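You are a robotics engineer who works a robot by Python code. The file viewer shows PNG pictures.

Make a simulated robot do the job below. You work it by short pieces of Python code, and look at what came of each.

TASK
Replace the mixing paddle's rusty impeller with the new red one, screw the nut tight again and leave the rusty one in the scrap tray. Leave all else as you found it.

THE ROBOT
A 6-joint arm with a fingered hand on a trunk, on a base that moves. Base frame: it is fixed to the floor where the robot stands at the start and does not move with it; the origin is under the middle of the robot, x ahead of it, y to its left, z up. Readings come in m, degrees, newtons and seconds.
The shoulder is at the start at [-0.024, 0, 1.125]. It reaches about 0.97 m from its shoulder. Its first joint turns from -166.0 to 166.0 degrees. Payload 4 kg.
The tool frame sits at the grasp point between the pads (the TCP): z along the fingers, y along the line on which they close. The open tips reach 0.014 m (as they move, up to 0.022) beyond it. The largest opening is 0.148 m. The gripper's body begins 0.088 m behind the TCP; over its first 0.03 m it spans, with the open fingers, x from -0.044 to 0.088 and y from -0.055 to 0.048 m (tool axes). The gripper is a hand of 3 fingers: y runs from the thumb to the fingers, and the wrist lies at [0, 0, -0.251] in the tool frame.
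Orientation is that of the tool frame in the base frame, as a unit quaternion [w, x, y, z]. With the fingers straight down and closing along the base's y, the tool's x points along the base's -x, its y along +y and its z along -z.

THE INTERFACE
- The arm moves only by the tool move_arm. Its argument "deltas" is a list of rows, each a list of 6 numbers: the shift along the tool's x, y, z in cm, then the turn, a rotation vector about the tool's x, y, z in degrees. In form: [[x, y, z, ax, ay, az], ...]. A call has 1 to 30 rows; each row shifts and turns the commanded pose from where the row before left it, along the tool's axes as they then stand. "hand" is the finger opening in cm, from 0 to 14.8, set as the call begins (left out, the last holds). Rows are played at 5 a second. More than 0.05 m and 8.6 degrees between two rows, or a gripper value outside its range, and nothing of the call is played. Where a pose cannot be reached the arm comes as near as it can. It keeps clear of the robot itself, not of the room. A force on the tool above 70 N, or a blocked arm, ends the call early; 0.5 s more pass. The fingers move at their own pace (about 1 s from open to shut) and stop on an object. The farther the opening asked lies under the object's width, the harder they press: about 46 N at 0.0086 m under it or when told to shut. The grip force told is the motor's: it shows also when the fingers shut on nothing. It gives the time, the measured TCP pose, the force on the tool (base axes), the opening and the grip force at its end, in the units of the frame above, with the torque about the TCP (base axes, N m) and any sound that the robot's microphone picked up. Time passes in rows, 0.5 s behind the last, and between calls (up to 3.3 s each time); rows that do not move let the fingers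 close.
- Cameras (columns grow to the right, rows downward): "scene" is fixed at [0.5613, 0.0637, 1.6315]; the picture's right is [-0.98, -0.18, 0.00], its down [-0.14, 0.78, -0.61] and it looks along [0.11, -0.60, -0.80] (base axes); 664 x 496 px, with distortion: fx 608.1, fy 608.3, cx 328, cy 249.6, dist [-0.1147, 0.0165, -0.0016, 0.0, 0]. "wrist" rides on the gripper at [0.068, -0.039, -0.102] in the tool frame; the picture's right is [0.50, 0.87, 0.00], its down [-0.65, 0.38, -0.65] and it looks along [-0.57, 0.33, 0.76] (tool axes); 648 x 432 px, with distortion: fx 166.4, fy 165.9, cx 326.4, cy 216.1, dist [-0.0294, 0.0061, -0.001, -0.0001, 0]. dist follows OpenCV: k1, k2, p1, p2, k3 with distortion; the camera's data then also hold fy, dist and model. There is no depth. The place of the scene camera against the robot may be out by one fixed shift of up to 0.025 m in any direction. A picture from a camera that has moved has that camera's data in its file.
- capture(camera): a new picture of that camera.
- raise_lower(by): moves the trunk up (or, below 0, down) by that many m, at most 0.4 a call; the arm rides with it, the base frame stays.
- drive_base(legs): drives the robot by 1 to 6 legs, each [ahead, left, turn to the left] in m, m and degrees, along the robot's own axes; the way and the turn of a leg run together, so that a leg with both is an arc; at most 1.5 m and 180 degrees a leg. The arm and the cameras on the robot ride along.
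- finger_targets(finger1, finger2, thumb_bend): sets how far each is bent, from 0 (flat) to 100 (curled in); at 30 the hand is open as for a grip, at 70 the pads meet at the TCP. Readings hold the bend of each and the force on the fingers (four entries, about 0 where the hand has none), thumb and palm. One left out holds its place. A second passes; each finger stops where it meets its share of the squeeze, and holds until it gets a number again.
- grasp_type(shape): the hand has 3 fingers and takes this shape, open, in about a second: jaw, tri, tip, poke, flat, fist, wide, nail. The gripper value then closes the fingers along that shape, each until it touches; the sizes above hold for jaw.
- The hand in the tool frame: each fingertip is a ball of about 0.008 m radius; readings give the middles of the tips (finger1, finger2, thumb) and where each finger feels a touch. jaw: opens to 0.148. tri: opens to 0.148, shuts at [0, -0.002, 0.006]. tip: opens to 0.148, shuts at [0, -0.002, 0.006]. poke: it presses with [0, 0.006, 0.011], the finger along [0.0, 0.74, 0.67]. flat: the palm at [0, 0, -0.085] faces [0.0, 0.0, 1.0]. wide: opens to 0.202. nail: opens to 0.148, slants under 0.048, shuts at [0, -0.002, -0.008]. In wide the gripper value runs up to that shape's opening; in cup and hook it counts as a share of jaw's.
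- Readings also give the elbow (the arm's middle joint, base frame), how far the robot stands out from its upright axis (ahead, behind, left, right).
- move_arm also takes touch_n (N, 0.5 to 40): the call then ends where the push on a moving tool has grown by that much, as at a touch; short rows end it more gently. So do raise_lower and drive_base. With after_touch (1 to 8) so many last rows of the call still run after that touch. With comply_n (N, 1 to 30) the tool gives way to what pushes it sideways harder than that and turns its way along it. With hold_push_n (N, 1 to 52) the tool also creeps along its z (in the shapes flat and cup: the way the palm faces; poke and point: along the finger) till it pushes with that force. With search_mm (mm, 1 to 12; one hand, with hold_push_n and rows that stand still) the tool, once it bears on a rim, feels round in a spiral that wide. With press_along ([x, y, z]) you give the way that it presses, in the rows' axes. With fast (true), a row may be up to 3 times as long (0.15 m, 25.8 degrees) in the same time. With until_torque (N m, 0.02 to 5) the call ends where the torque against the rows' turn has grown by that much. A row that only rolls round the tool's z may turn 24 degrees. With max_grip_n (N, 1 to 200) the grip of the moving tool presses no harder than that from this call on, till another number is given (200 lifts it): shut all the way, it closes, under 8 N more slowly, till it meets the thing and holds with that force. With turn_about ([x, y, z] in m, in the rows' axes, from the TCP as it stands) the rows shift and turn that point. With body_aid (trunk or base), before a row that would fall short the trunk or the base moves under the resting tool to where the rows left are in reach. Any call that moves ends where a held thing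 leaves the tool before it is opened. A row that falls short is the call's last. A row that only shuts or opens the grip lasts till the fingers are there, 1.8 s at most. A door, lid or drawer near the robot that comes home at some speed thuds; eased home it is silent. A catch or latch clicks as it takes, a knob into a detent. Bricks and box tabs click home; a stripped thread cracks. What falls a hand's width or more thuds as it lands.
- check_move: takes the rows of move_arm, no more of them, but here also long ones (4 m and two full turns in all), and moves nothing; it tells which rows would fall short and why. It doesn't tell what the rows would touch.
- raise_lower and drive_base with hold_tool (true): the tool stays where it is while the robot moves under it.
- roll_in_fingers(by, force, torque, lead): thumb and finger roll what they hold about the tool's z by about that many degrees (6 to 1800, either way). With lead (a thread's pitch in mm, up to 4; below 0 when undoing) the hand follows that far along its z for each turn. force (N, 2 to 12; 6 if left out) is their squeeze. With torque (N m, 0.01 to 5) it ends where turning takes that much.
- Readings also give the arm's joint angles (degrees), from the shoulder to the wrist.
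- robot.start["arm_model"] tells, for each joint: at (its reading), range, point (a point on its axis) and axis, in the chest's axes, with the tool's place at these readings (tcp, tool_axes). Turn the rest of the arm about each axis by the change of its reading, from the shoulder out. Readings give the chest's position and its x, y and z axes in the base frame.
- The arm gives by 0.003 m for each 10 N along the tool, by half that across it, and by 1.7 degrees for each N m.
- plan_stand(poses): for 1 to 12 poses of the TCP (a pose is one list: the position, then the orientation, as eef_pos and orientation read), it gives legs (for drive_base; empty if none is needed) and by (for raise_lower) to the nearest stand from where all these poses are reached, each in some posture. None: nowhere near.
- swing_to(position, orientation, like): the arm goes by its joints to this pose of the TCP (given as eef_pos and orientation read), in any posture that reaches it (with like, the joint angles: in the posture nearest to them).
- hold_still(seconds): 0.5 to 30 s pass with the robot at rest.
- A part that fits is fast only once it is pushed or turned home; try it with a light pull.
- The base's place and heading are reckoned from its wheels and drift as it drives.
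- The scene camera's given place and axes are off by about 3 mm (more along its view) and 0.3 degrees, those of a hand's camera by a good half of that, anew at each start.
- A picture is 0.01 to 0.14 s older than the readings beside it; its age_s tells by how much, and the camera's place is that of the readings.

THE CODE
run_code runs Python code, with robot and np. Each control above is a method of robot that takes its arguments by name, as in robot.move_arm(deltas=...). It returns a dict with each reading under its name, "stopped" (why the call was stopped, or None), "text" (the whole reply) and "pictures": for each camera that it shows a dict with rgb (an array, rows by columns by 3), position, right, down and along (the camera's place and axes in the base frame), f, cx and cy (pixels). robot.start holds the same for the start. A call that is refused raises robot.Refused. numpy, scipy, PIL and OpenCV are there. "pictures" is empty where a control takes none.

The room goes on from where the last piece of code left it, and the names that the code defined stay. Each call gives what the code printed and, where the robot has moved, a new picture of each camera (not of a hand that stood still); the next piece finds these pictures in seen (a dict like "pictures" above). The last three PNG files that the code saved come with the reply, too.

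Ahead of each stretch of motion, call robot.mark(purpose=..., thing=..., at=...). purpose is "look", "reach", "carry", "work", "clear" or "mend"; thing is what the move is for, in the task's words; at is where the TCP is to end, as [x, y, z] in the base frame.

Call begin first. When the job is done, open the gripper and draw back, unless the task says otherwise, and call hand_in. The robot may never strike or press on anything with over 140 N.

Request:
begin()

```text
The code runs in /workdir/runs/start0.
time_s: 0.0
eef_pos: [0.4101, -0.1859, 1.154]
orientation: [0.0, 0.0, 1.0, 0.0]
ft_force: [0.2, 0.2, -0.3]
moment: [-0.02, 0.02, -0.01]
width: 0.1477
grasp_force: 0.0
shape: jaw
bend: [30.0, 30.0, 30.0]
finger forces: [0.0, 0.1, 0.0, 0.0, 0.1, 0.1]
fingertips: [[0.0717, 0.0406, 0.0059], [-0.0711, 0.0409, 0.006], [-0.0001, -0.0817, 0.0057]]
joint angles: [25.3, 8.1, 0.0, 93.4, 3.4, 71.6, -116.2]
elbow: [0.1069, -0.0405, 1.4783]
trunk travel left (down, up): [-0.275, 0.042]
robot x, y, heading: [-0.0001, -0.0007, 0.1]
stands out: [0.494, 0.278, 0.352, 0.277]
chest position: [-0.0535, -0.0, 1.1291]
chest axes: [[0.9912, 0.0, -0.1322], [0.0, 1.0, 0.0], [0.1322, 0.0, 0.9912]]
at 0 s; pictures: scene, wrist
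```

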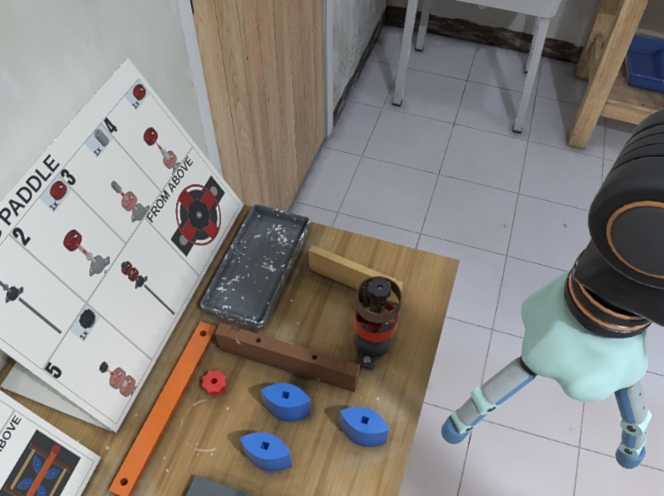

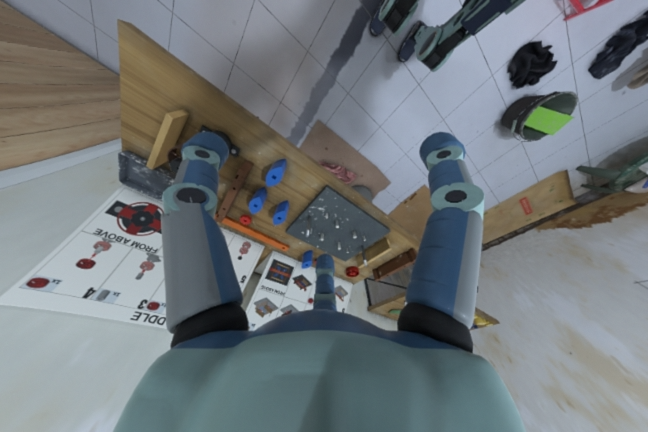

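```python
from PIL import Image
import cv2, os
print(os.getcwd())
print(robot.start.keys())
for k,v in robot.start.items():
    if k not in('pictures','text'): print(k,v)
P=robot.start['pictures']
for k,v in P.items():
    print(k,{a:b for a,b in v.items() if a!='rgb'})
def save(img,name,box=None,s=3):
    im=Image.fromarray(img)
    if box: im=im.crop(box)
    im=im.resize((int(im.width*s),int(im.height*s)),Image.BICUBIC)
    im.save(name)
save(P['scene']['rgb'],'a.png',(0,50,260,440),3.5)
save(P['scene']['rgb'],'b.png',(180,190,460,496),4)
save(P['wrist']['rgb'],'c.png',(0,60,450,340),3.5)
```

```text
/workdir/runs/start0
dict_keys(['stopped', 'text', 'time_s', 'eef_pos', 'orientation', 'ft_force', 'moment', 'width', 'grasp_force', 'shape', 'bend', 'finger forces', 'fingertips', 'joint angles', 'elbow', 'trunk travel left (down, up)', 'robot x, y, heading', 'stands out', 'chest position', 'chest axes', 'pictures', 'arm_model'])
stopped None
time_s 0.0
eef_pos [0.4101, -0.1859, 1.154]
orientation [0.0, 0.0, 1.0, 0.0]
ft_force [0.2, 0.2, -0.3]
moment [-0.02, 0.02, -0.01]
width 0.1477
grasp_force 0.0
shape jaw
bend [30.0, 30.0, 30.0]
finger forces [0.0, 0.1, 0.0, 0.0, 0.1, 0.1]
fingertips [[0.0717, 0.0406, 0.0059], [-0.0711, 0.0409, 0.006], [-0.0001, -0.0817, 0.0057]]
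joint angles [25.3, 8.1, 0.0, 93.4, 3.4, 71.6, -116.2]
elbow [0.1069, -0.0405, 1.4783]
trunk travel left (down, up) [-0.275, 0.042]
robot x, y, heading [-0.0001, -0.0007, 0.1]
stands out [0.494, 0.278, 0.352, 0.277]
chest position [-0.0535, -0.0, 1.1291]
chest axes [[0.9912, 0.0, -0.1322], [0.0, 1.0, 0.0], [0.1322, 0.0, 0.9912]]
arm_model {'at': [25.28, 8.08, 0.0, 93.41, 3.42, 71.62, -116.17], 'range': [[-164.0, 164.0], [-84.0, 118.0], [0.0, 0.0], [2.0, 147.0], [-164.0, 164.0], [-115.0, 115.0], [-172.0, 172.0]], 'point': [[0.03, 0.0, -0.1675], [0.03, 0.0, 0.0], [0.0443, -0.0067, 0.1112], [0.1116, -0.0386, 0.3653], [0.2165, -0.0881, 0.3806], [0.4247, -0.1864, 0.3337], [0.434, -0.1864, 0.2643]], 'axis': [[0.0, 0.0, -1.0], [0.4271, 0.9042, 0.0], [0.0, 0.0, 0.0], [0.4271, 0.9042, 0.0], [0.8861, -0.4185, -0.1993], [0.4371, 0.8975, 0.0585], [0.1329, -0.0001, -0.9911]], 'slides': [False, False, False, False, False, False, False], 'tcp': [0.458, -0.1865, 0.0853], 'tool_axes': [[-0.9911, -0.0001, -0.1329], [-0.0001, 1.0, -0.0001], [0.1329, -0.0001, -0.9911]]}
scene {'position': array([0.5613, 0.0637, 1.6315]), 'right': array([-0.9844, -0.1759,  0.    ]), 'down': array([-0.1401,  0.7837, -0.6052]), 'along': array([ 0.1065, -0.5958, -0.7961]), 'f': 608.1, 'cx': 328.0, 'cy': 249.6, 'fy': 608.3, 'dist': array([-0.1147,  0.0165, -0.0016,  0.    ,  0.    ]), 'model': 'radial', 'age_s': 0.107}
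wrist {'position': array([ 0.3426, -0.2258,  1.255 ]), 'right': array([-4.993e-01,  8.664e-01,  6.000e-04]), 'down': array([0.656 , 0.3776, 0.6535]), 'along': array([ 0.566 ,  0.3267, -0.7569]), 'f': 166.4, 'cx': 326.4, 'cy': 216.1, 'fy': 165.9, 'dist': array([-0.0294,  0.0061, -0.001 , -0.0001,  0.    ]), 'model': 'radial', 'age_s': 0.055}
at 0 s; pictures: a.png, b.png, c.png
```

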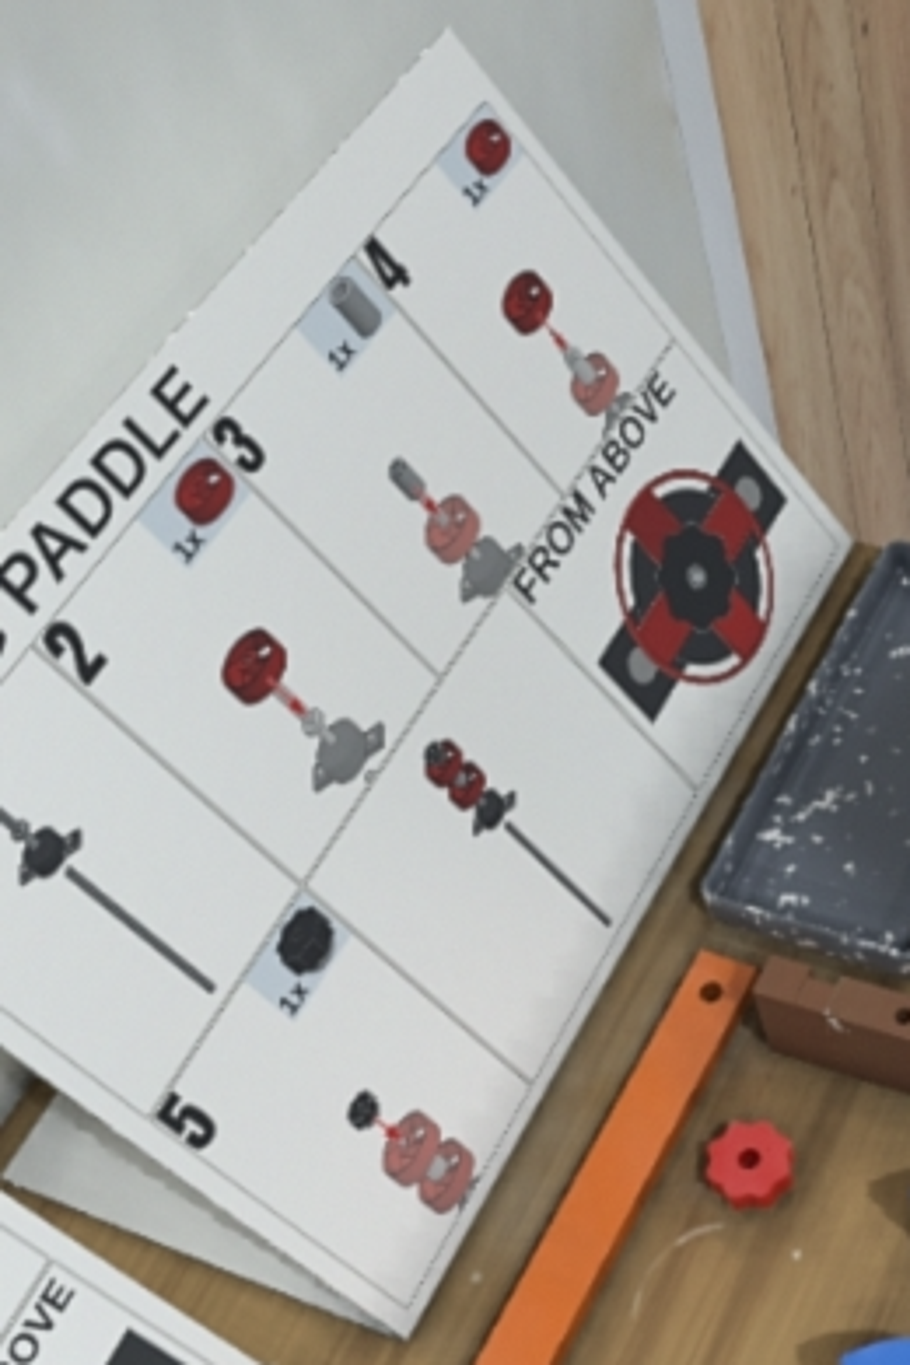

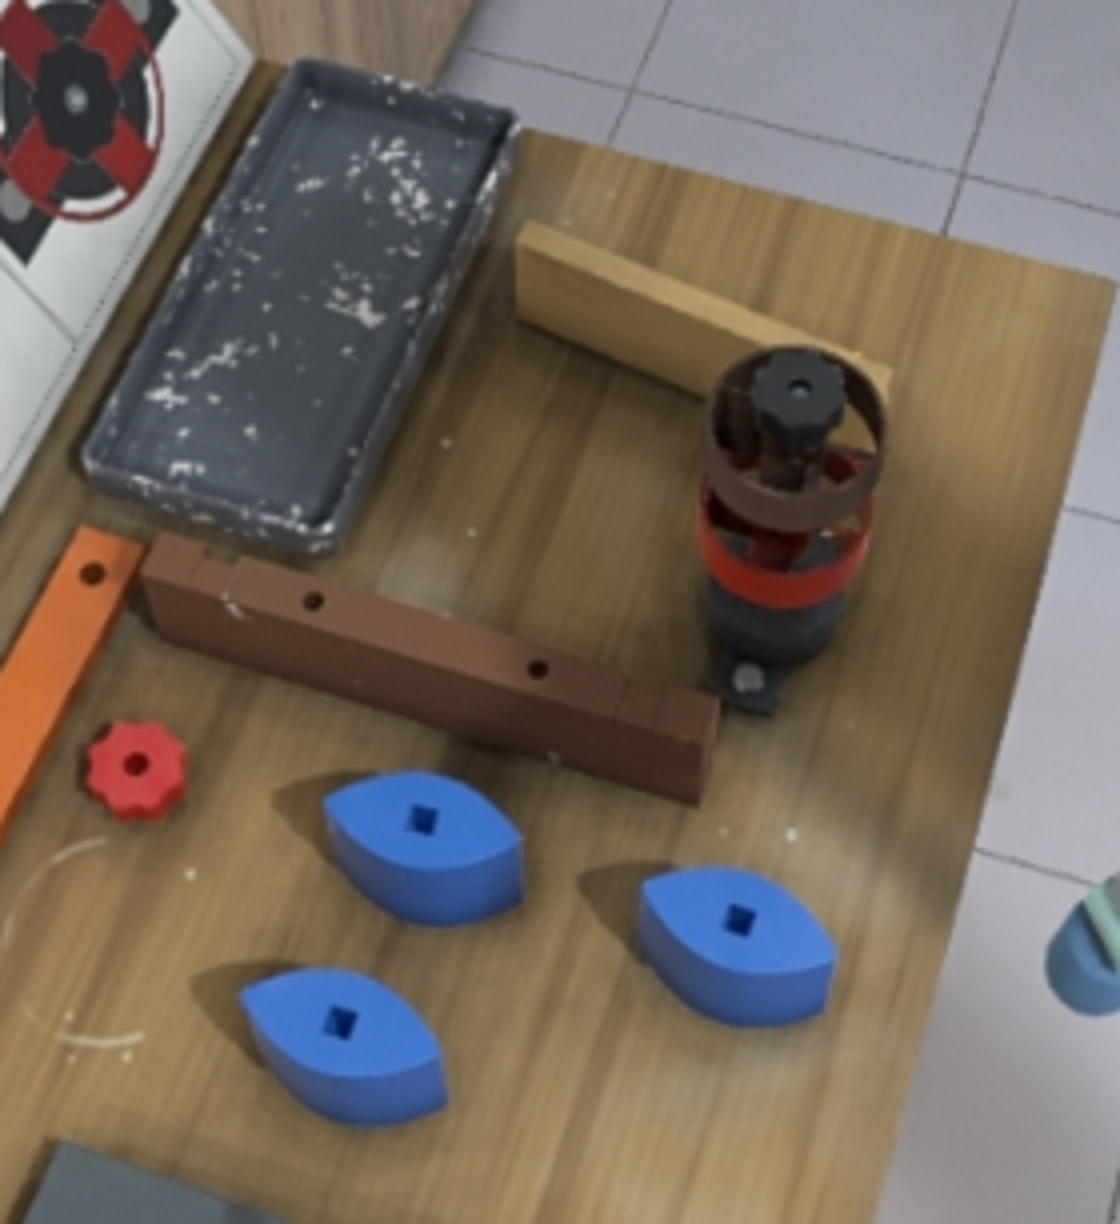

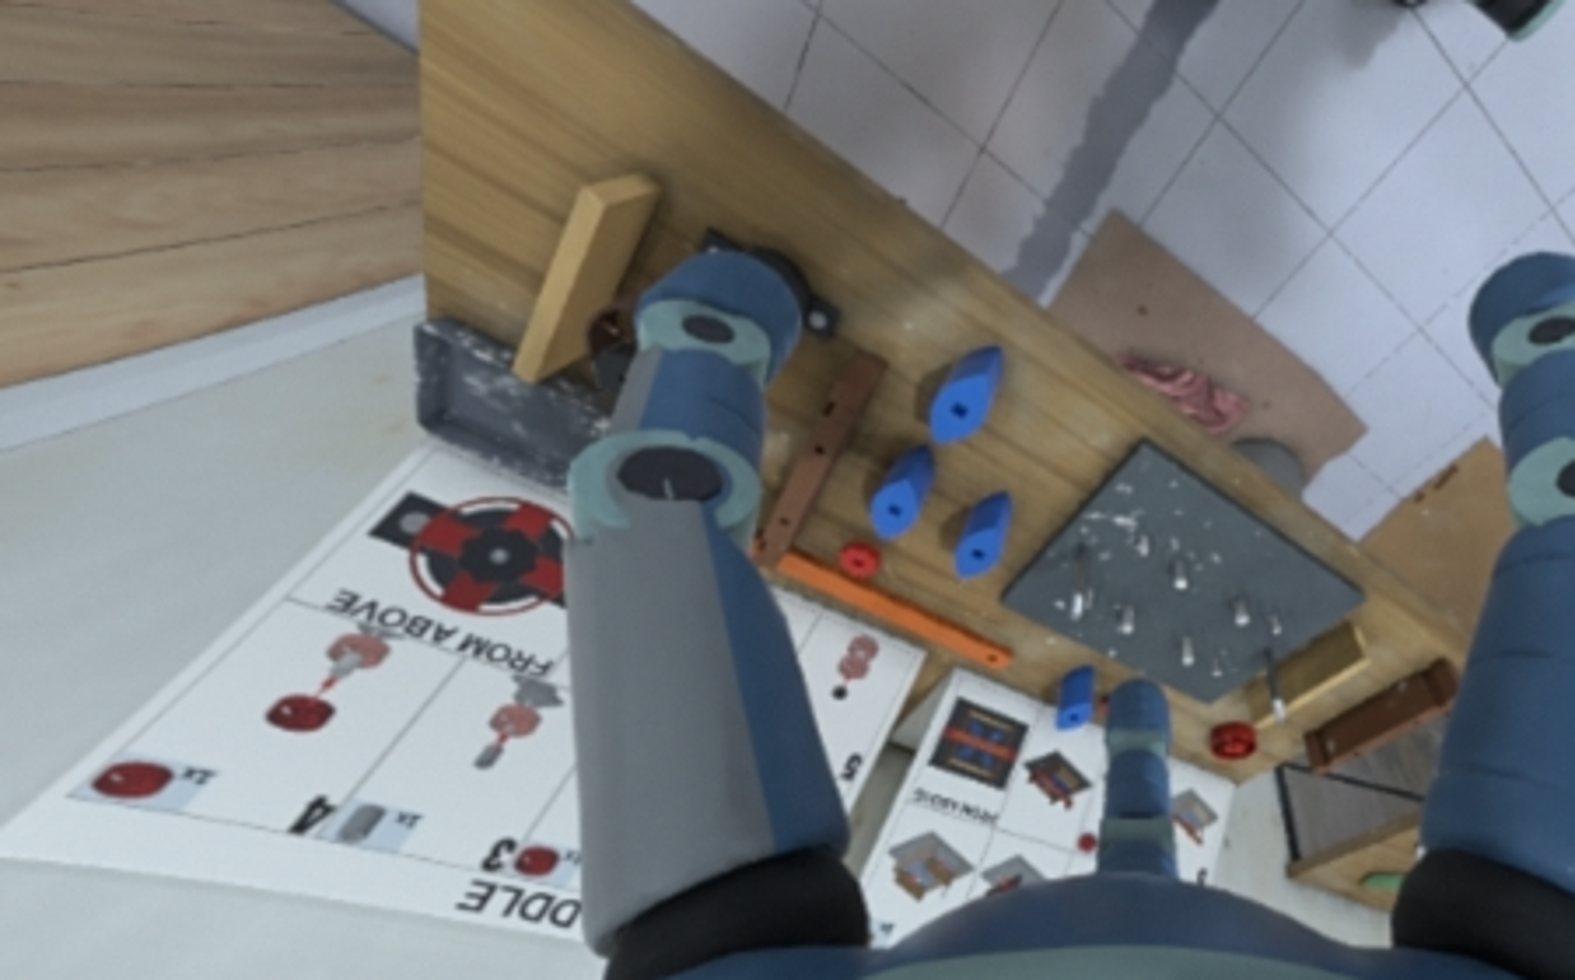

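```python
from scipy.spatial.transform import Rotation as Rot
def K(c): return np.array([[c['f'],0,c['cx']],[0,c.get('fy',c['f']),c['cy']],[0,0,1.]])
def Rc(c):
    M=np.array([c['right'],c['down'],c['along']],float).T
    u,s,vt=np.linalg.svd(M); return u@vt
def ray(c,u,v):
    p=cv2.undistortPointsIter(np.array([[[u,v]]],float),K(c),np.array(c['dist'],float),None,None,(cv2.TERM_CRITERIA_COUNT|cv2.TERM_CRITERIA_EPS,200,1e-10))[0,0]
    d=Rc(c)@np.array([p[0],p[1],1.]); return np.array(c['position'],float),d/np.linalg.norm(d)
def onz(c,u,v,z):
    o,d=ray(c,u,v); return o+d*(z-o[2])/d[2]
def proj(c,X):
    X=np.atleast_2d(np.array(X,float)); Y=(X-c['position'])@Rc(c)
    p,_=cv2.projectPoints(Y.reshape(-1,1,3),np.zeros(3),np.zeros(3),K(c),np.array(c['dist'],float)); return p.reshape(-1,2)
def tri(obs):
    A=np.zeros((3,3));b=np.zeros(3);rs=[]
    for c,u,v in obs:
        o,d=ray(c,u,v);M=np.eye(3)-np.outer(d,d);A+=M;b+=M@o;rs.append((o,M))
    X=np.linalg.solve(A,b); return X,[round(float(np.linalg.norm(M@(X-o))),4) for o,M in rs]
def avg(cam,n=8):
    ims=[];
    for i in range(n):
        r=robot.capture(camera=cam); c=r['pictures'][cam]; ims.append(c['rgb'].astype(float))
    c=dict(c); c['rgb']=np.clip(np.mean(ims,0),0,255).astype(np.uint8); return c
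S0=avg('scene'); W0=avg('wrist')
def zoom(c,name,box,s,gam=1.0,grid=10,marks=None):
    img=c['rgb'] if isinstance(c,dict) else c
    a=(255*(img/255.)**gam).astype(np.uint8)
    x0,y0,x1,y1=box
    a=cv2.resize(a[y0:y1,x0:x1],None,fx=s,fy=s,interpolation=cv2.INTER_CUBIC)
    a=np.ascontiguousarray(a)
    if grid:
        for x in range((x0//grid+1)*grid,x1,grid):
            X=int((x-x0+.5)*s); cv2.line(a,(X,0),(X,8),(255,255,0),1); cv2.putText(a,str(x),(X-12,20),0,.4,(255,255,0),1)
        for y in range((y0//grid+1)*grid,y1,grid):
            Y=int((y-y0+.5)*s); cv2.line(a,(0,Y),(8,Y),(255,255,0),1); cv2.putText(a,str(y),(10,Y+4),0,.4,(255,255,0),1)
    if marks is not None:
        for m in marks:
            cv2.circle(a,(int((m[0]-x0+.5)*s),int((m[1]-y0+.5)*s)),2,(0,255,0),-1)
    Image.fromarray(a).save(name)
zoom(S0,'a.png',(335,260,425,380),9,0.65)
zoom(W0,'b.png',(280,220,430,310),9,0.8)
zoom(W0,'c.png',(150,110,310,250),8,0.8)
print(W0['position'],W0['age_s'])
```

```text
[ 0.3426 -0.2258  1.255 ] 0.055
at 0 s; pictures: a.png, b.png, c.png
```

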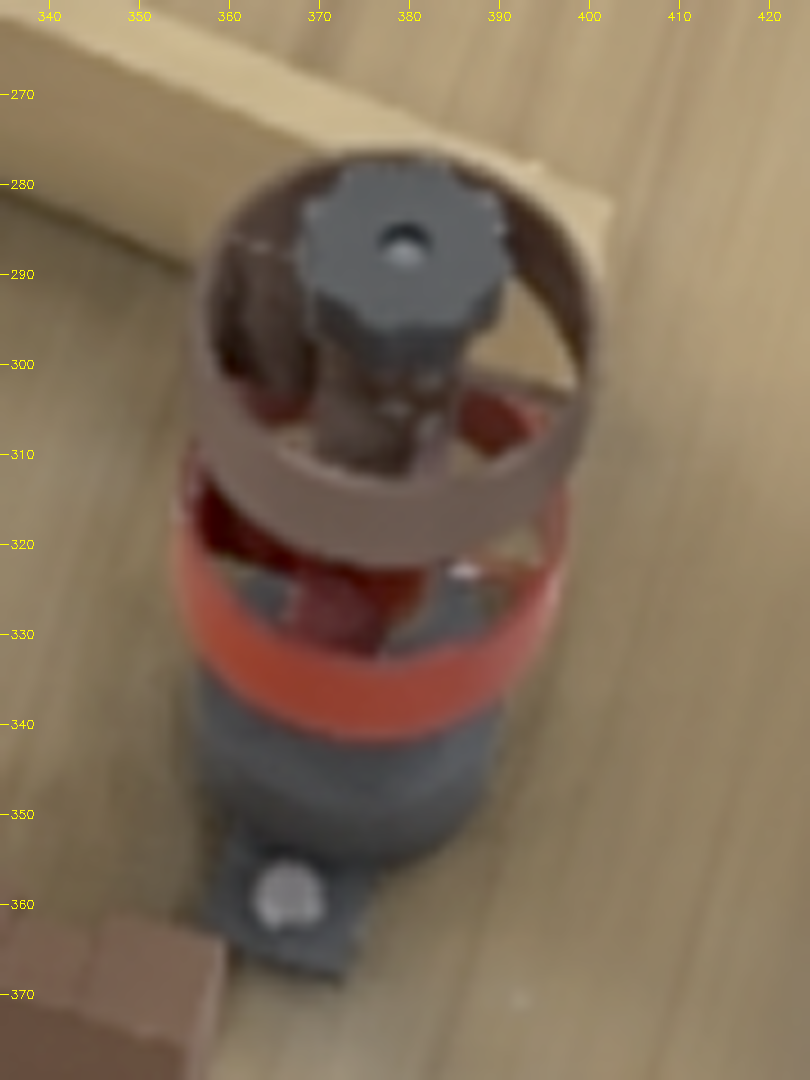

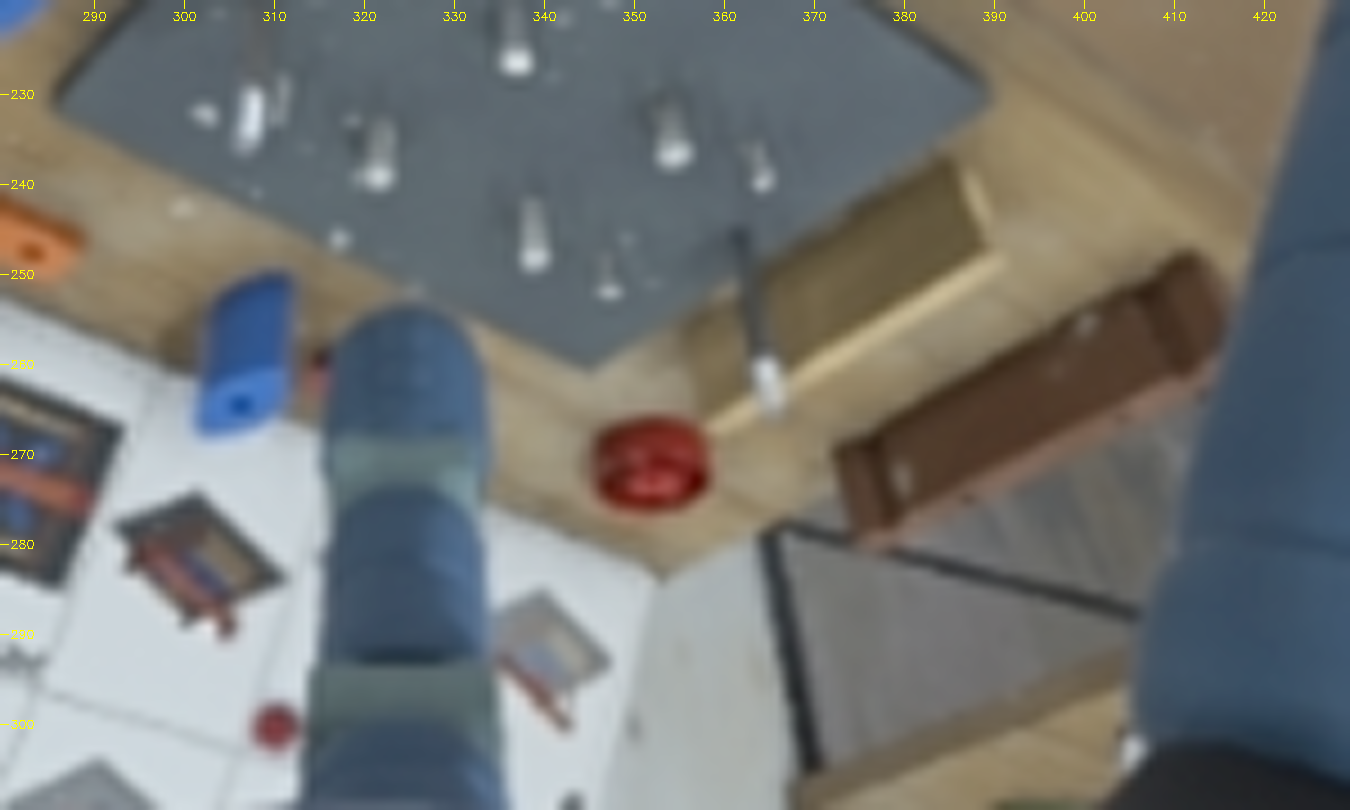

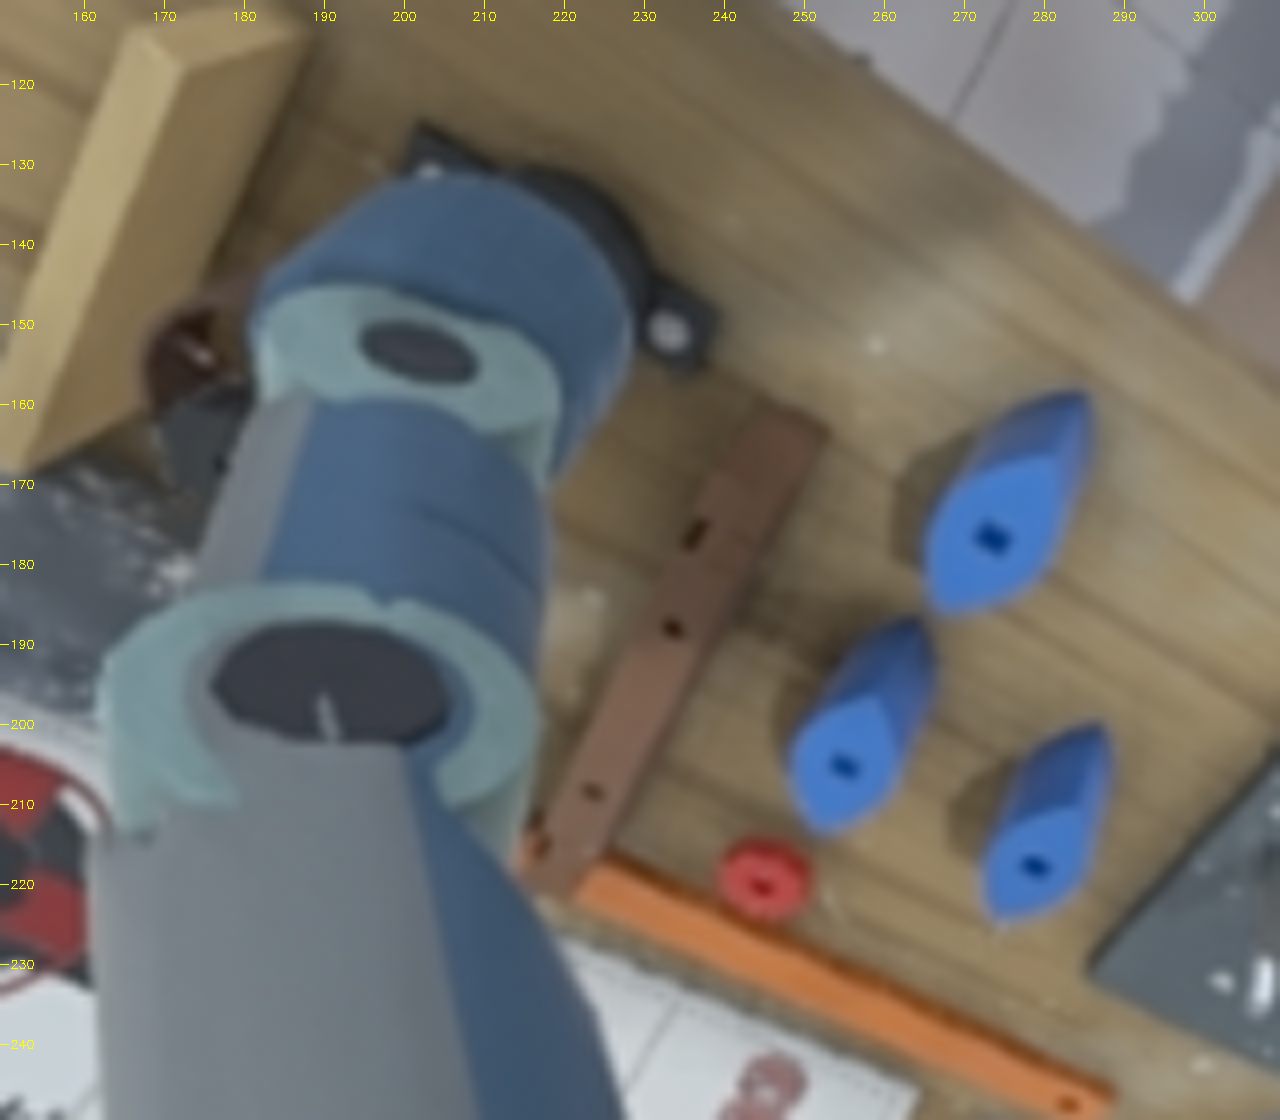

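```python
pairs={'b1':((285.5,394.5),(255,205.3)),'b2':((364.5,419.3),(273.5,176.8)),'b3':((264.5,445),(278.8,217.8)),'knob':((213.3,380.5),(244.8,220.3)),'bolt':((366.6,358.7),(233,150.8)),'h1':((314,356.5),(233.5,188)),'h2':((257.8,339.5),(223.5,208.4)),'speck':((377.3,398),(259,152.7)),'nut':((379.5,286.7),(177,167.5)),'corner':((459,260),(118,19)),'plate':((195,474.5),(285.5,230.7))}
for k,(a,b) in pairs.items():
    X,e=tri([(S0,*a),(W0,*b)]); print(k,X.round(4),e)
def Rq(q): return Rot.from_quat([q[1],q[2],q[3],q[0]]).as_matrix()
st=robot.start
tips=np.array(st['eef_pos'])+np.array(st['fingertips'])@Rq(st['orientation']).T
print(tips); m=proj(S0,tips); print(m)
zoom(S0,'a.png',(420,340,664,496),5,0.8,marks=m)
zoom(W0,'b.png',(100,0,648,432),2.5,0.8,grid=20,marks=proj(W0,tips))
```

```text
b1 [ 0.6758 -0.2535  0.8896] [0.0058, 0.0058]
b2 [ 0.5692 -0.2378  0.8867] [0.0048, 0.0048]
b3 [ 0.6874 -0.1815  0.8893] [0.0053, 0.0053]
knob [ 0.784  -0.2696  0.8568] [0.0059, 0.0059]
bolt [ 0.5791 -0.3489  0.8409] [0.0055, 0.0055]
h1 [ 0.6492 -0.3156  0.8883] [0.0057, 0.0057]
h2 [ 0.7306 -0.3272  0.8901] [0.0062, 0.0062]
speck [ 0.5562 -0.2936  0.8329] [0.0048, 0.0048]
nut [ 0.573  -0.3816  0.9854] [0.0073, 0.0073]
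corner [ 0.4526 -0.5563  0.835 ] [0.0059, 0.0059]
plate [ 0.7723 -0.1379  0.8496] [0.0039, 0.0039]
[[ 0.3384 -0.1453  1.1481]
 [ 0.4812 -0.145   1.148 ]
 [ 0.4102 -0.2676  1.1483]]
[[635.03573379 441.02360739]
 [466.14640457 417.21651566]
 [546.80860078 306.51766311]]
at 0 s; pictures: a.png, b.png
```

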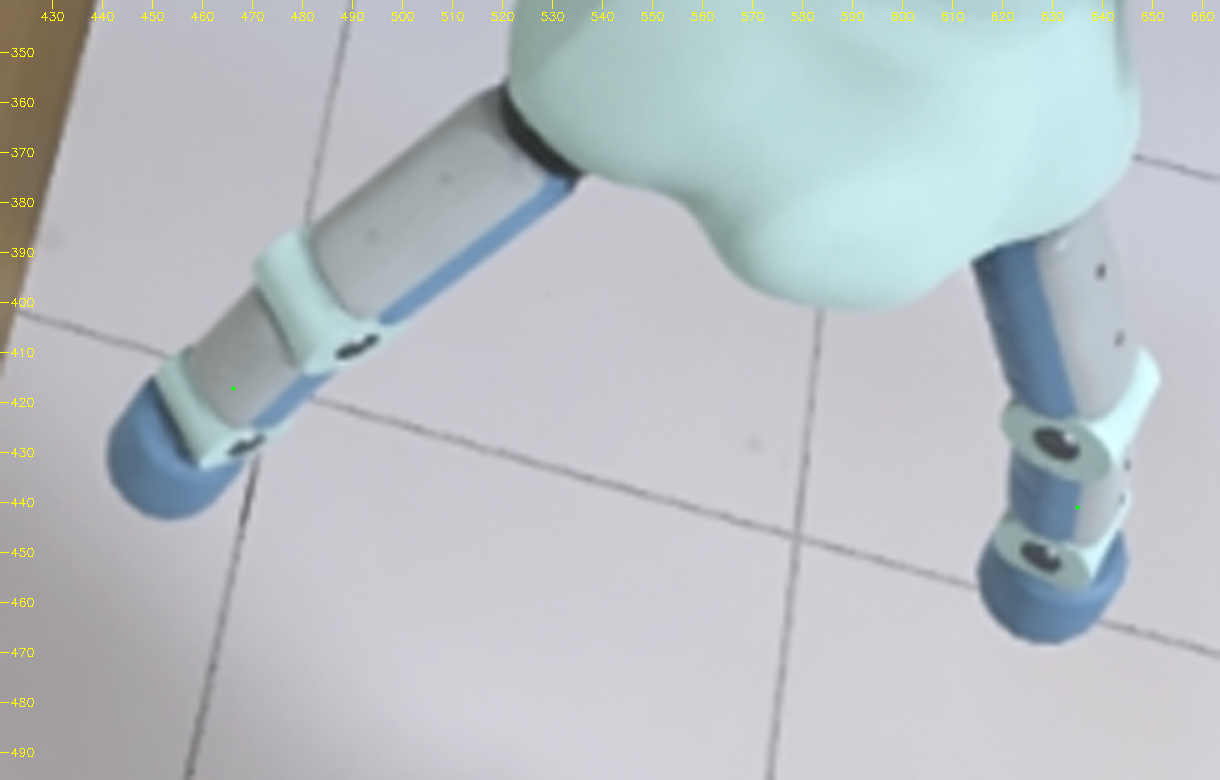

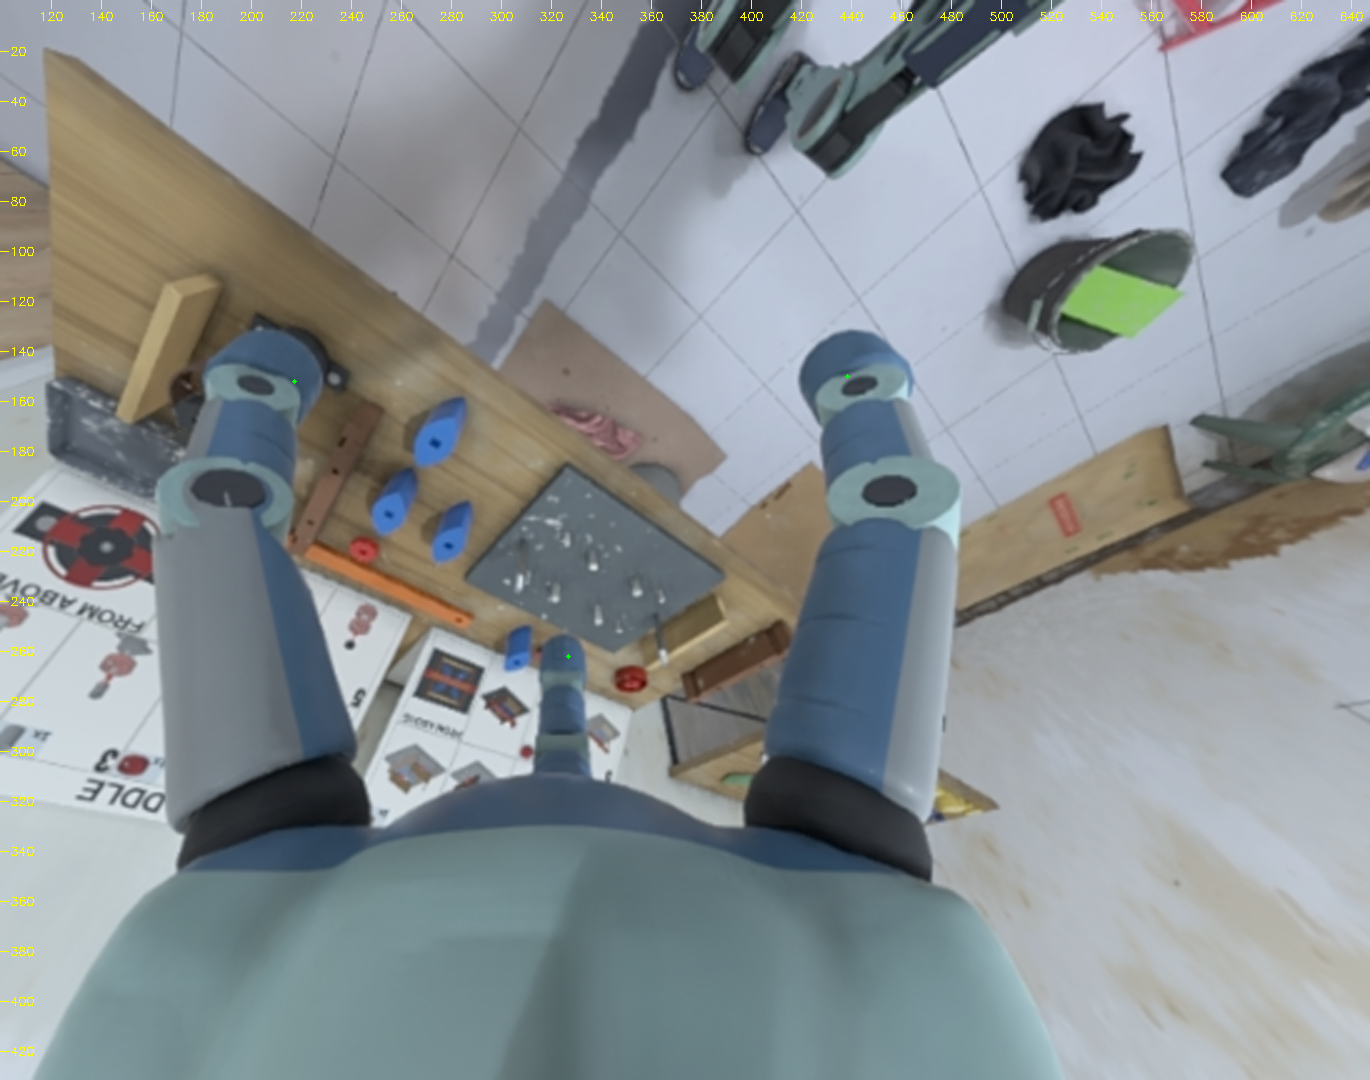

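```python
from scipy.optimize import least_squares
def shifted(c,s,r=(0,0,0)):
    c=dict(c); c['position']=np.array(c['position'])+np.array(s)
    R=Rot.from_rotvec(r).as_matrix()@Rc(c); c['right'],c['down'],c['along']=R.T; return c
def res(p):
    S=shifted(S0,p[:3],p[3:6]); W=shifted(W0,p[6:9],p[9:12]); out=[]
    for k,(a,b) in pairs.items():
        X,e=tri([(S,*a),(W,*b)])
        w=0.3 if k in('nut','corner','plate') else 1
        out+=list(w*(proj(S,X)[0]-a)/.7)+list(w*(proj(W,X)[0]-b)/.4)
    out+=list(((proj(S,tips[:2])-np.array([[628,454],[455,430]]))/2.5).ravel())
    out+=list(p[:3]/.015)+list(p[3:6]/.004)+list(p[6:9]/.0015)+list(p[9:12]/.003)
    return np.array(out)
sol=least_squares(res,np.zeros(12),x_scale=.01);print(sol.x.round(4),sol.cost)
p=sol.x;S=shifted(S0,p[:3],p[3:6]); W=shifted(W0,p[6:9],p[9:12])
for k,(a,b) in pairs.items():
    X,e=tri([(S,*a),(W,*b)]); print(k,X.round(4),e)
for z in (.83,.85,.87): print('red',z,onz(W,352,271,z+.012).round(3))
print(proj(S,tips))
```

```text
[-0.0071 -0.0121  0.0026 -0.0006 -0.0014 -0.0016 -0.0004  0.0007 -0.0003
  0.0003  0.0011  0.0012] 2.0484490768898085
b1 [ 0.6651 -0.2557  0.904 ] [0.0003, 0.0003]
b2 [ 0.5603 -0.2399  0.9043] [0.0001, 0.0001]
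b3 [ 0.6765 -0.1859  0.9033] [0.0003, 0.0003]
knob [ 0.7719 -0.2718  0.8703] [0.0, 0.0]
bolt [ 0.5704 -0.3473  0.8596] [0.0001, 0.0001]
h1 [ 0.6392 -0.316   0.9031] [0.0001, 0.0001]
h2 [ 0.7196 -0.328   0.9032] [0.0001, 0.0001]
speck [ 0.5476 -0.2934  0.8533] [0.0002, 0.0002]
nut [ 0.5655 -0.3806  0.9968] [0.001, 0.001]
corner [ 0.4484 -0.5504  0.8509] [0.0006, 0.0006]
plate [ 0.7602 -0.1434  0.8632] [0.0012, 0.0012]
red 0.83 [0.881 0.224 0.842]
red 0.85 [0.855 0.202 0.862]
red 0.87 [0.829 0.18  0.882]
[[627.24171307 454.70638916]
 [456.69214053 430.86211483]
 [539.10777562 317.7062785 ]]
at 0 s; pictures: none, as the robot has not moved
```

```python
def circ(cx,cy,z,r,n=72):
    t=np.linspace(0,2*np.pi,n,endpoint=False); return np.c_[cx+r*np.cos(t),cy+r*np.sin(t),np.full(n,z)]
def over(c,name,box,s,curves,gam=.7,grid=10):
    zoom(c,name,box,s,gam,grid)
    a=np.array(Image.open(name)); cols=[(0,255,0),(0,255,255),(255,0,255),(255,255,0),(255,255,255),(255,128,0),(80,80,255)]
    for i,C in enumerate(curves):
        for m in proj(c,C):
            cv2.circle(a,(int(round((m[0]-box[0]+.5)*s)),int(round((m[1]-box[1]+.5)*s))),1,cols[i%7],-1)
    Image.fromarray(a).save(name)
# image points from the 9x zoom (335,260)
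def zp(pts,x0,y0,s): return np.array([[x0+x/s-.5,y0+y/s-.5] for x,y in pts])
top_out=zp([(192,300),(230,210),(300,163),(400,146),(500,172),(570,235),(602,320)],335,260,9)
top_in=zp([(208,330),(240,405),(300,455),(390,480),(480,465),(550,420),(586,340)],335,260,9)
bot_out=zp([(200,440),(250,515),(310,552),(390,567),(470,555),(540,510)],335,260,9)
red_in=zp([(215,570),(270,630),(370,658),(460,645),(525,595)],335,260,9)
red_bot=zp([(185,630),(230,695),(290,728),(370,742),(450,728),(515,680)],335,260,9)
nut_top=zp([(298,260),(304,208),(350,163),(440,158),(492,190),(514,265),(480,308),(385,328),(330,308)],335,260,9)
def rad(pts,z,cx,cy): return np.array([np.hypot(*(onz(S,u,v,z)[:2]-[cx,cy])) for u,v in pts])
for zn in (0.993,0.997):
  c=onz(S,379.5,286.7,zn);print('axis',c)
  for nm,pts in dict(top_out=top_out,top_in=top_in,bot_out=bot_out,red_in=red_in,red_bot=red_bot,nut_top=nut_top).items():
    f=least_squares(lambda q:rad(pts,q[0],c[0],c[1])-q[1],[.97,.028],x_scale=.01); print(nm,f.x.round(4),np.abs(f.fun).max().round(4))
for zt in (.853,):
  print('tray',[onz(S,u,v,zt+.02).round(3) for u,v in [(255,205),(309.5,218),(262,324),(201,305)]])
  print('plank',[onz(S,u,v,.905).round(3) for u,v in [(311,246),(308.5,250),(402,282)]], onz(S,309,269,zt).round(3))
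  print('table edge',[onz(S,u,v,zt).round(3) for u,v in [(459,260),(400,490),(245,206)]])
# rectified sheet
src=np.float32([[128,58],[243,204],[116,431],[-60,270]])
zoom(S0,'a.png',(140,160,240,270),10,0.8,grid=0)
zoom(S0,'b.png',(0,150,160,330),7,0.8,grid=0)
zoom(S0,'c.png',(70,75,200,230),8,0.8,grid=0)
```

```text
axis [ 0.5654981  -0.38198917  0.993     ]
top_out [0.9752 0.0294] 0.0002
top_in [0.9743 0.0273] 0.0003
bot_out [0.952  0.0285] 0.0001
red_in [0.9229 0.0272] 0.0003
red_bot [0.9011 0.0293] 0.0006
nut_top [0.9939 0.0153] 0.0004
axis [ 0.56542743 -0.37928343  0.997     ]
top_out [0.9793 0.0293] 0.0002
top_in [0.9784 0.0271] 0.0003
bot_out [0.9563 0.0283] 0.0001
red_in [0.9274 0.027 ] 0.0003
red_bot [0.9057 0.0291] 0.0006
nut_top [0.9979 0.0152] 0.0004
tray [array([ 0.793, -0.59 ,  0.873]), array([ 0.697, -0.578,  0.873]), array([ 0.727, -0.369,  0.873]), array([ 0.823, -0.385,  0.873])]
plank [array([ 0.678, -0.497,  0.905]), array([ 0.681, -0.489,  0.905]), array([ 0.536, -0.455,  0.905])] [ 0.682 -0.491  0.853]
table edge [array([ 0.449, -0.55 ,  0.853]), array([ 0.503, -0.174,  0.853]), array([ 0.815, -0.602,  0.853])]
at 0 s; pictures: a.png, b.png, c.png
```

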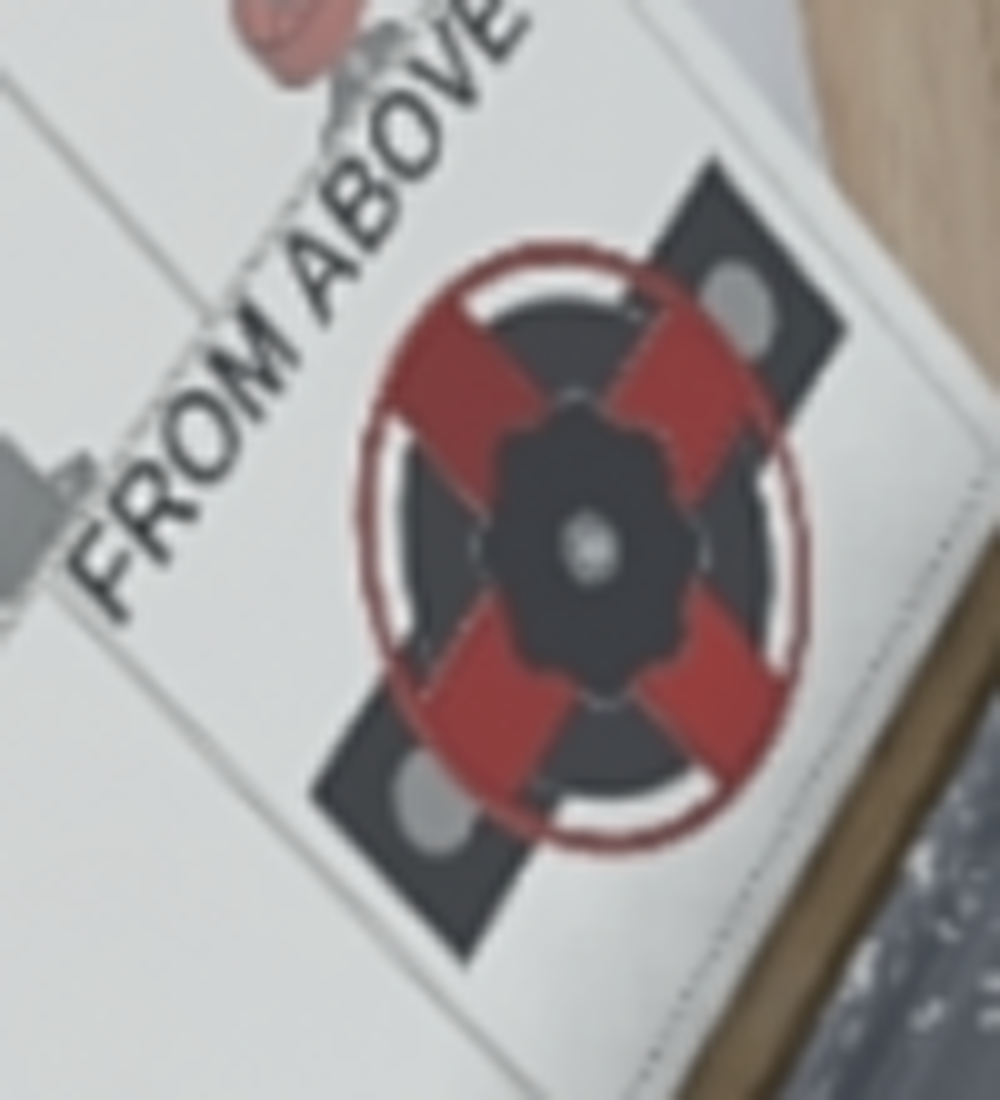

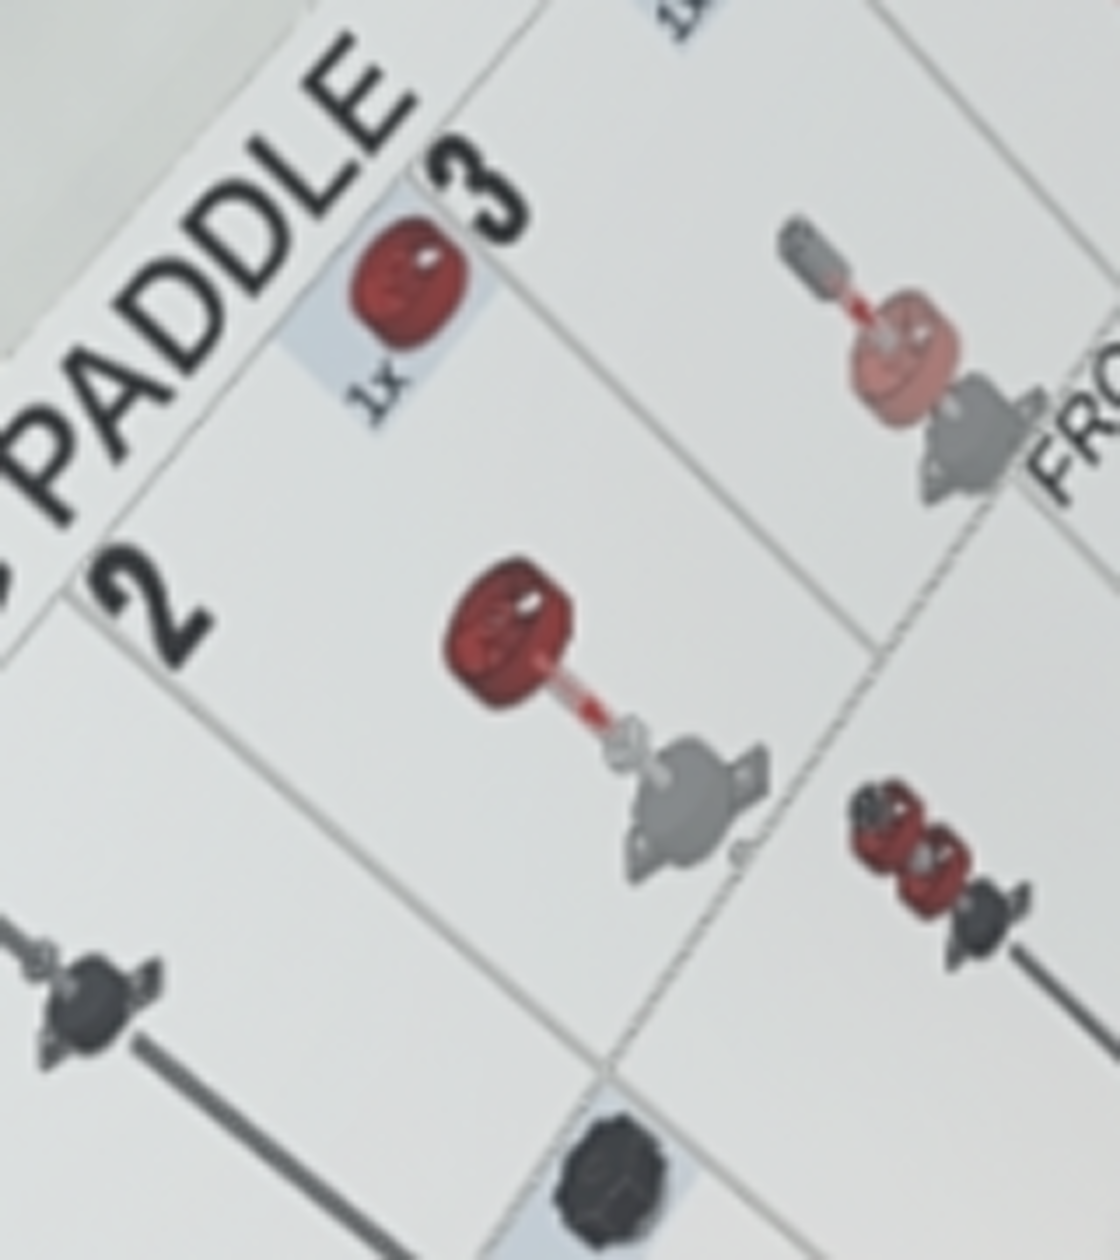

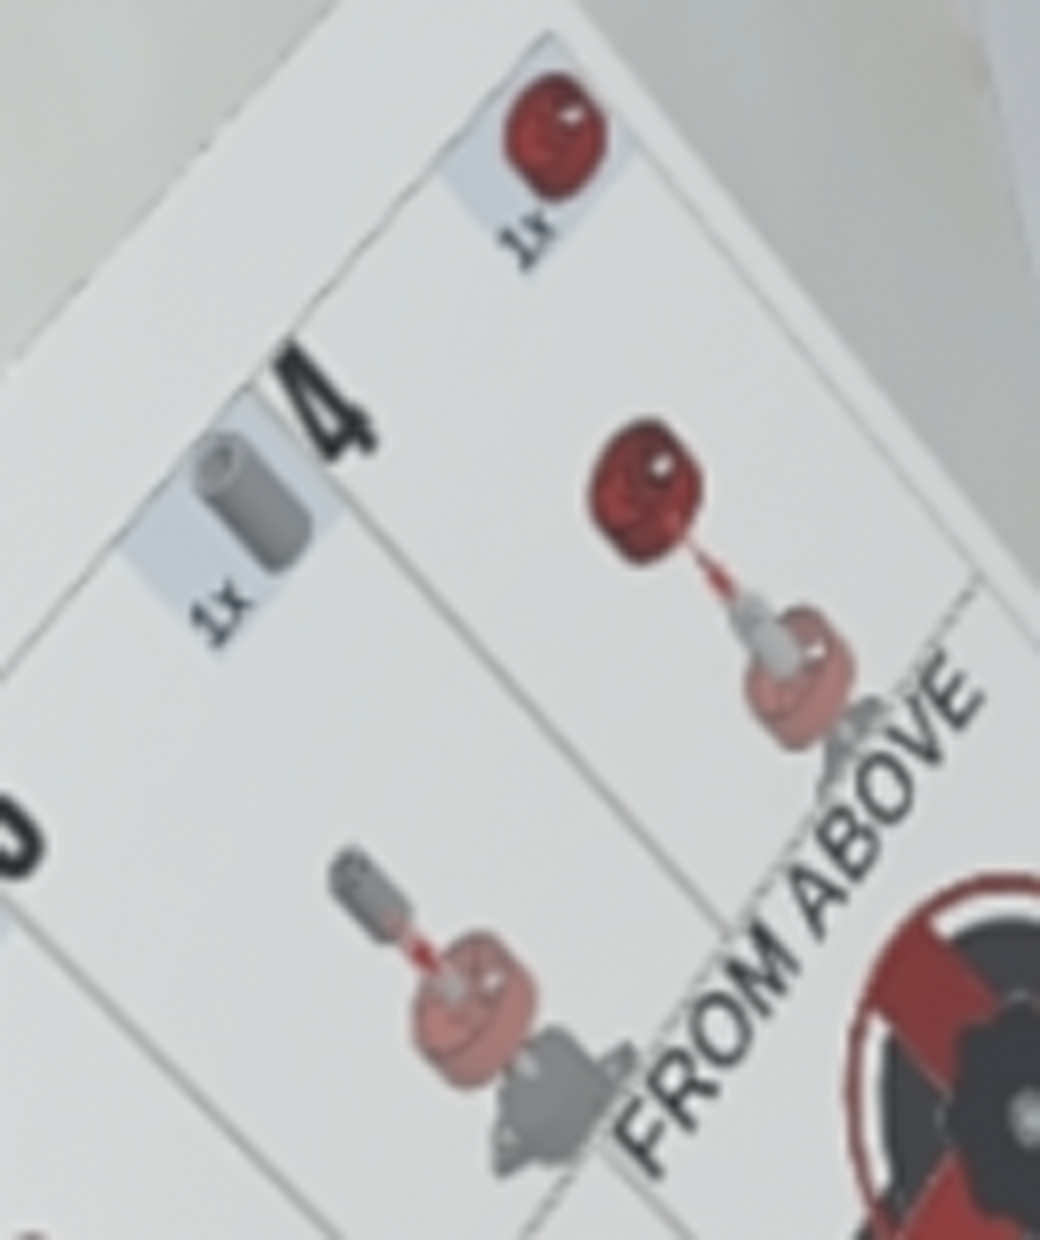

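```python
q0=[0,0,1,0]
print('bolt2',onz(W,203,131,0.8596), (onz(W,203,131,0.8596)+np.array([0.5704,-0.3473,0.8596]))/2)
def show(r):
    print(r['text'])
sets={'paddle':[[.5655,-.381,.99]+q0,[.5655,-.381,1.06]+q0],
 'paddle+tray':[[.5655,-.381,.99]+q0,[.5655,-.381,1.06]+q0,[.765,-.44,.875]+q0],
 'new':[[.852,.2,.86]+q0,[.852,.2,1.02]+q0],
 'all':[[.5655,-.381,.99]+q0,[.5655,-.381,1.06]+q0,[.765,-.44,.875]+q0,[.852,.2,.86]+q0,[.852,.2,1.02]+q0]}
for k,v in sets.items():
    try:
        r=robot.plan_stand(poses=v); print(k,r['text'])
    except robot.Refused as e: print(k,e)
for nm,(u,v,z) in dict(plateA=(326,186,.863),plateB=(389.5,230,.863),plateC=(345,261,.86),plateD=(285.5,230.7,.863),plankL1=(358,267,.903),plankL2=(391,248.5,.903),plankL3=(386,237,.853),brown1=(376,280,.903),brown2=(412,248,.853),rodfoot=(362,245,.863),corner=(353,283.5,.853),blue4=(306,264.5,.903),edge=(420,244,.853)).items(): print(nm,onz(W,u,v,z).round(3))
```

```text
bolt2 [ 0.55793163 -0.41361022  0.8596    ] [ 0.56416582 -0.38045511  0.8596    ]
paddle legs: [[0.15, -0.075, 0.0]]
by: 0.0
paddle+tray legs: [[0.3, -0.15, 0.0]]
by: 0.0
new legs: [[0.375, 0.0, 0.0]]
by: 0.0
all legs: [[0.375, -0.075, 0.0]]
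by: 0.0
plateA [ 0.542 -0.11   0.863]
plateB [0.582 0.16  0.863]
plateC [0.81  0.134 0.86 ]
plateD [ 0.759 -0.142  0.863]
plankL1 [0.767 0.16  0.903]
plankL2 [0.621 0.189 0.903]
plankL3 [0.621 0.184 0.853]
brown1 [0.81  0.288 0.903]
brown2 [0.618 0.317 0.853]
rodfoot [0.691 0.128 0.863]
corner [0.959 0.284 0.853]
blue4 [ 0.85  -0.019  0.903]
edge [0.586 0.325 0.853]
at 0 s; pictures: scene, wrist
```

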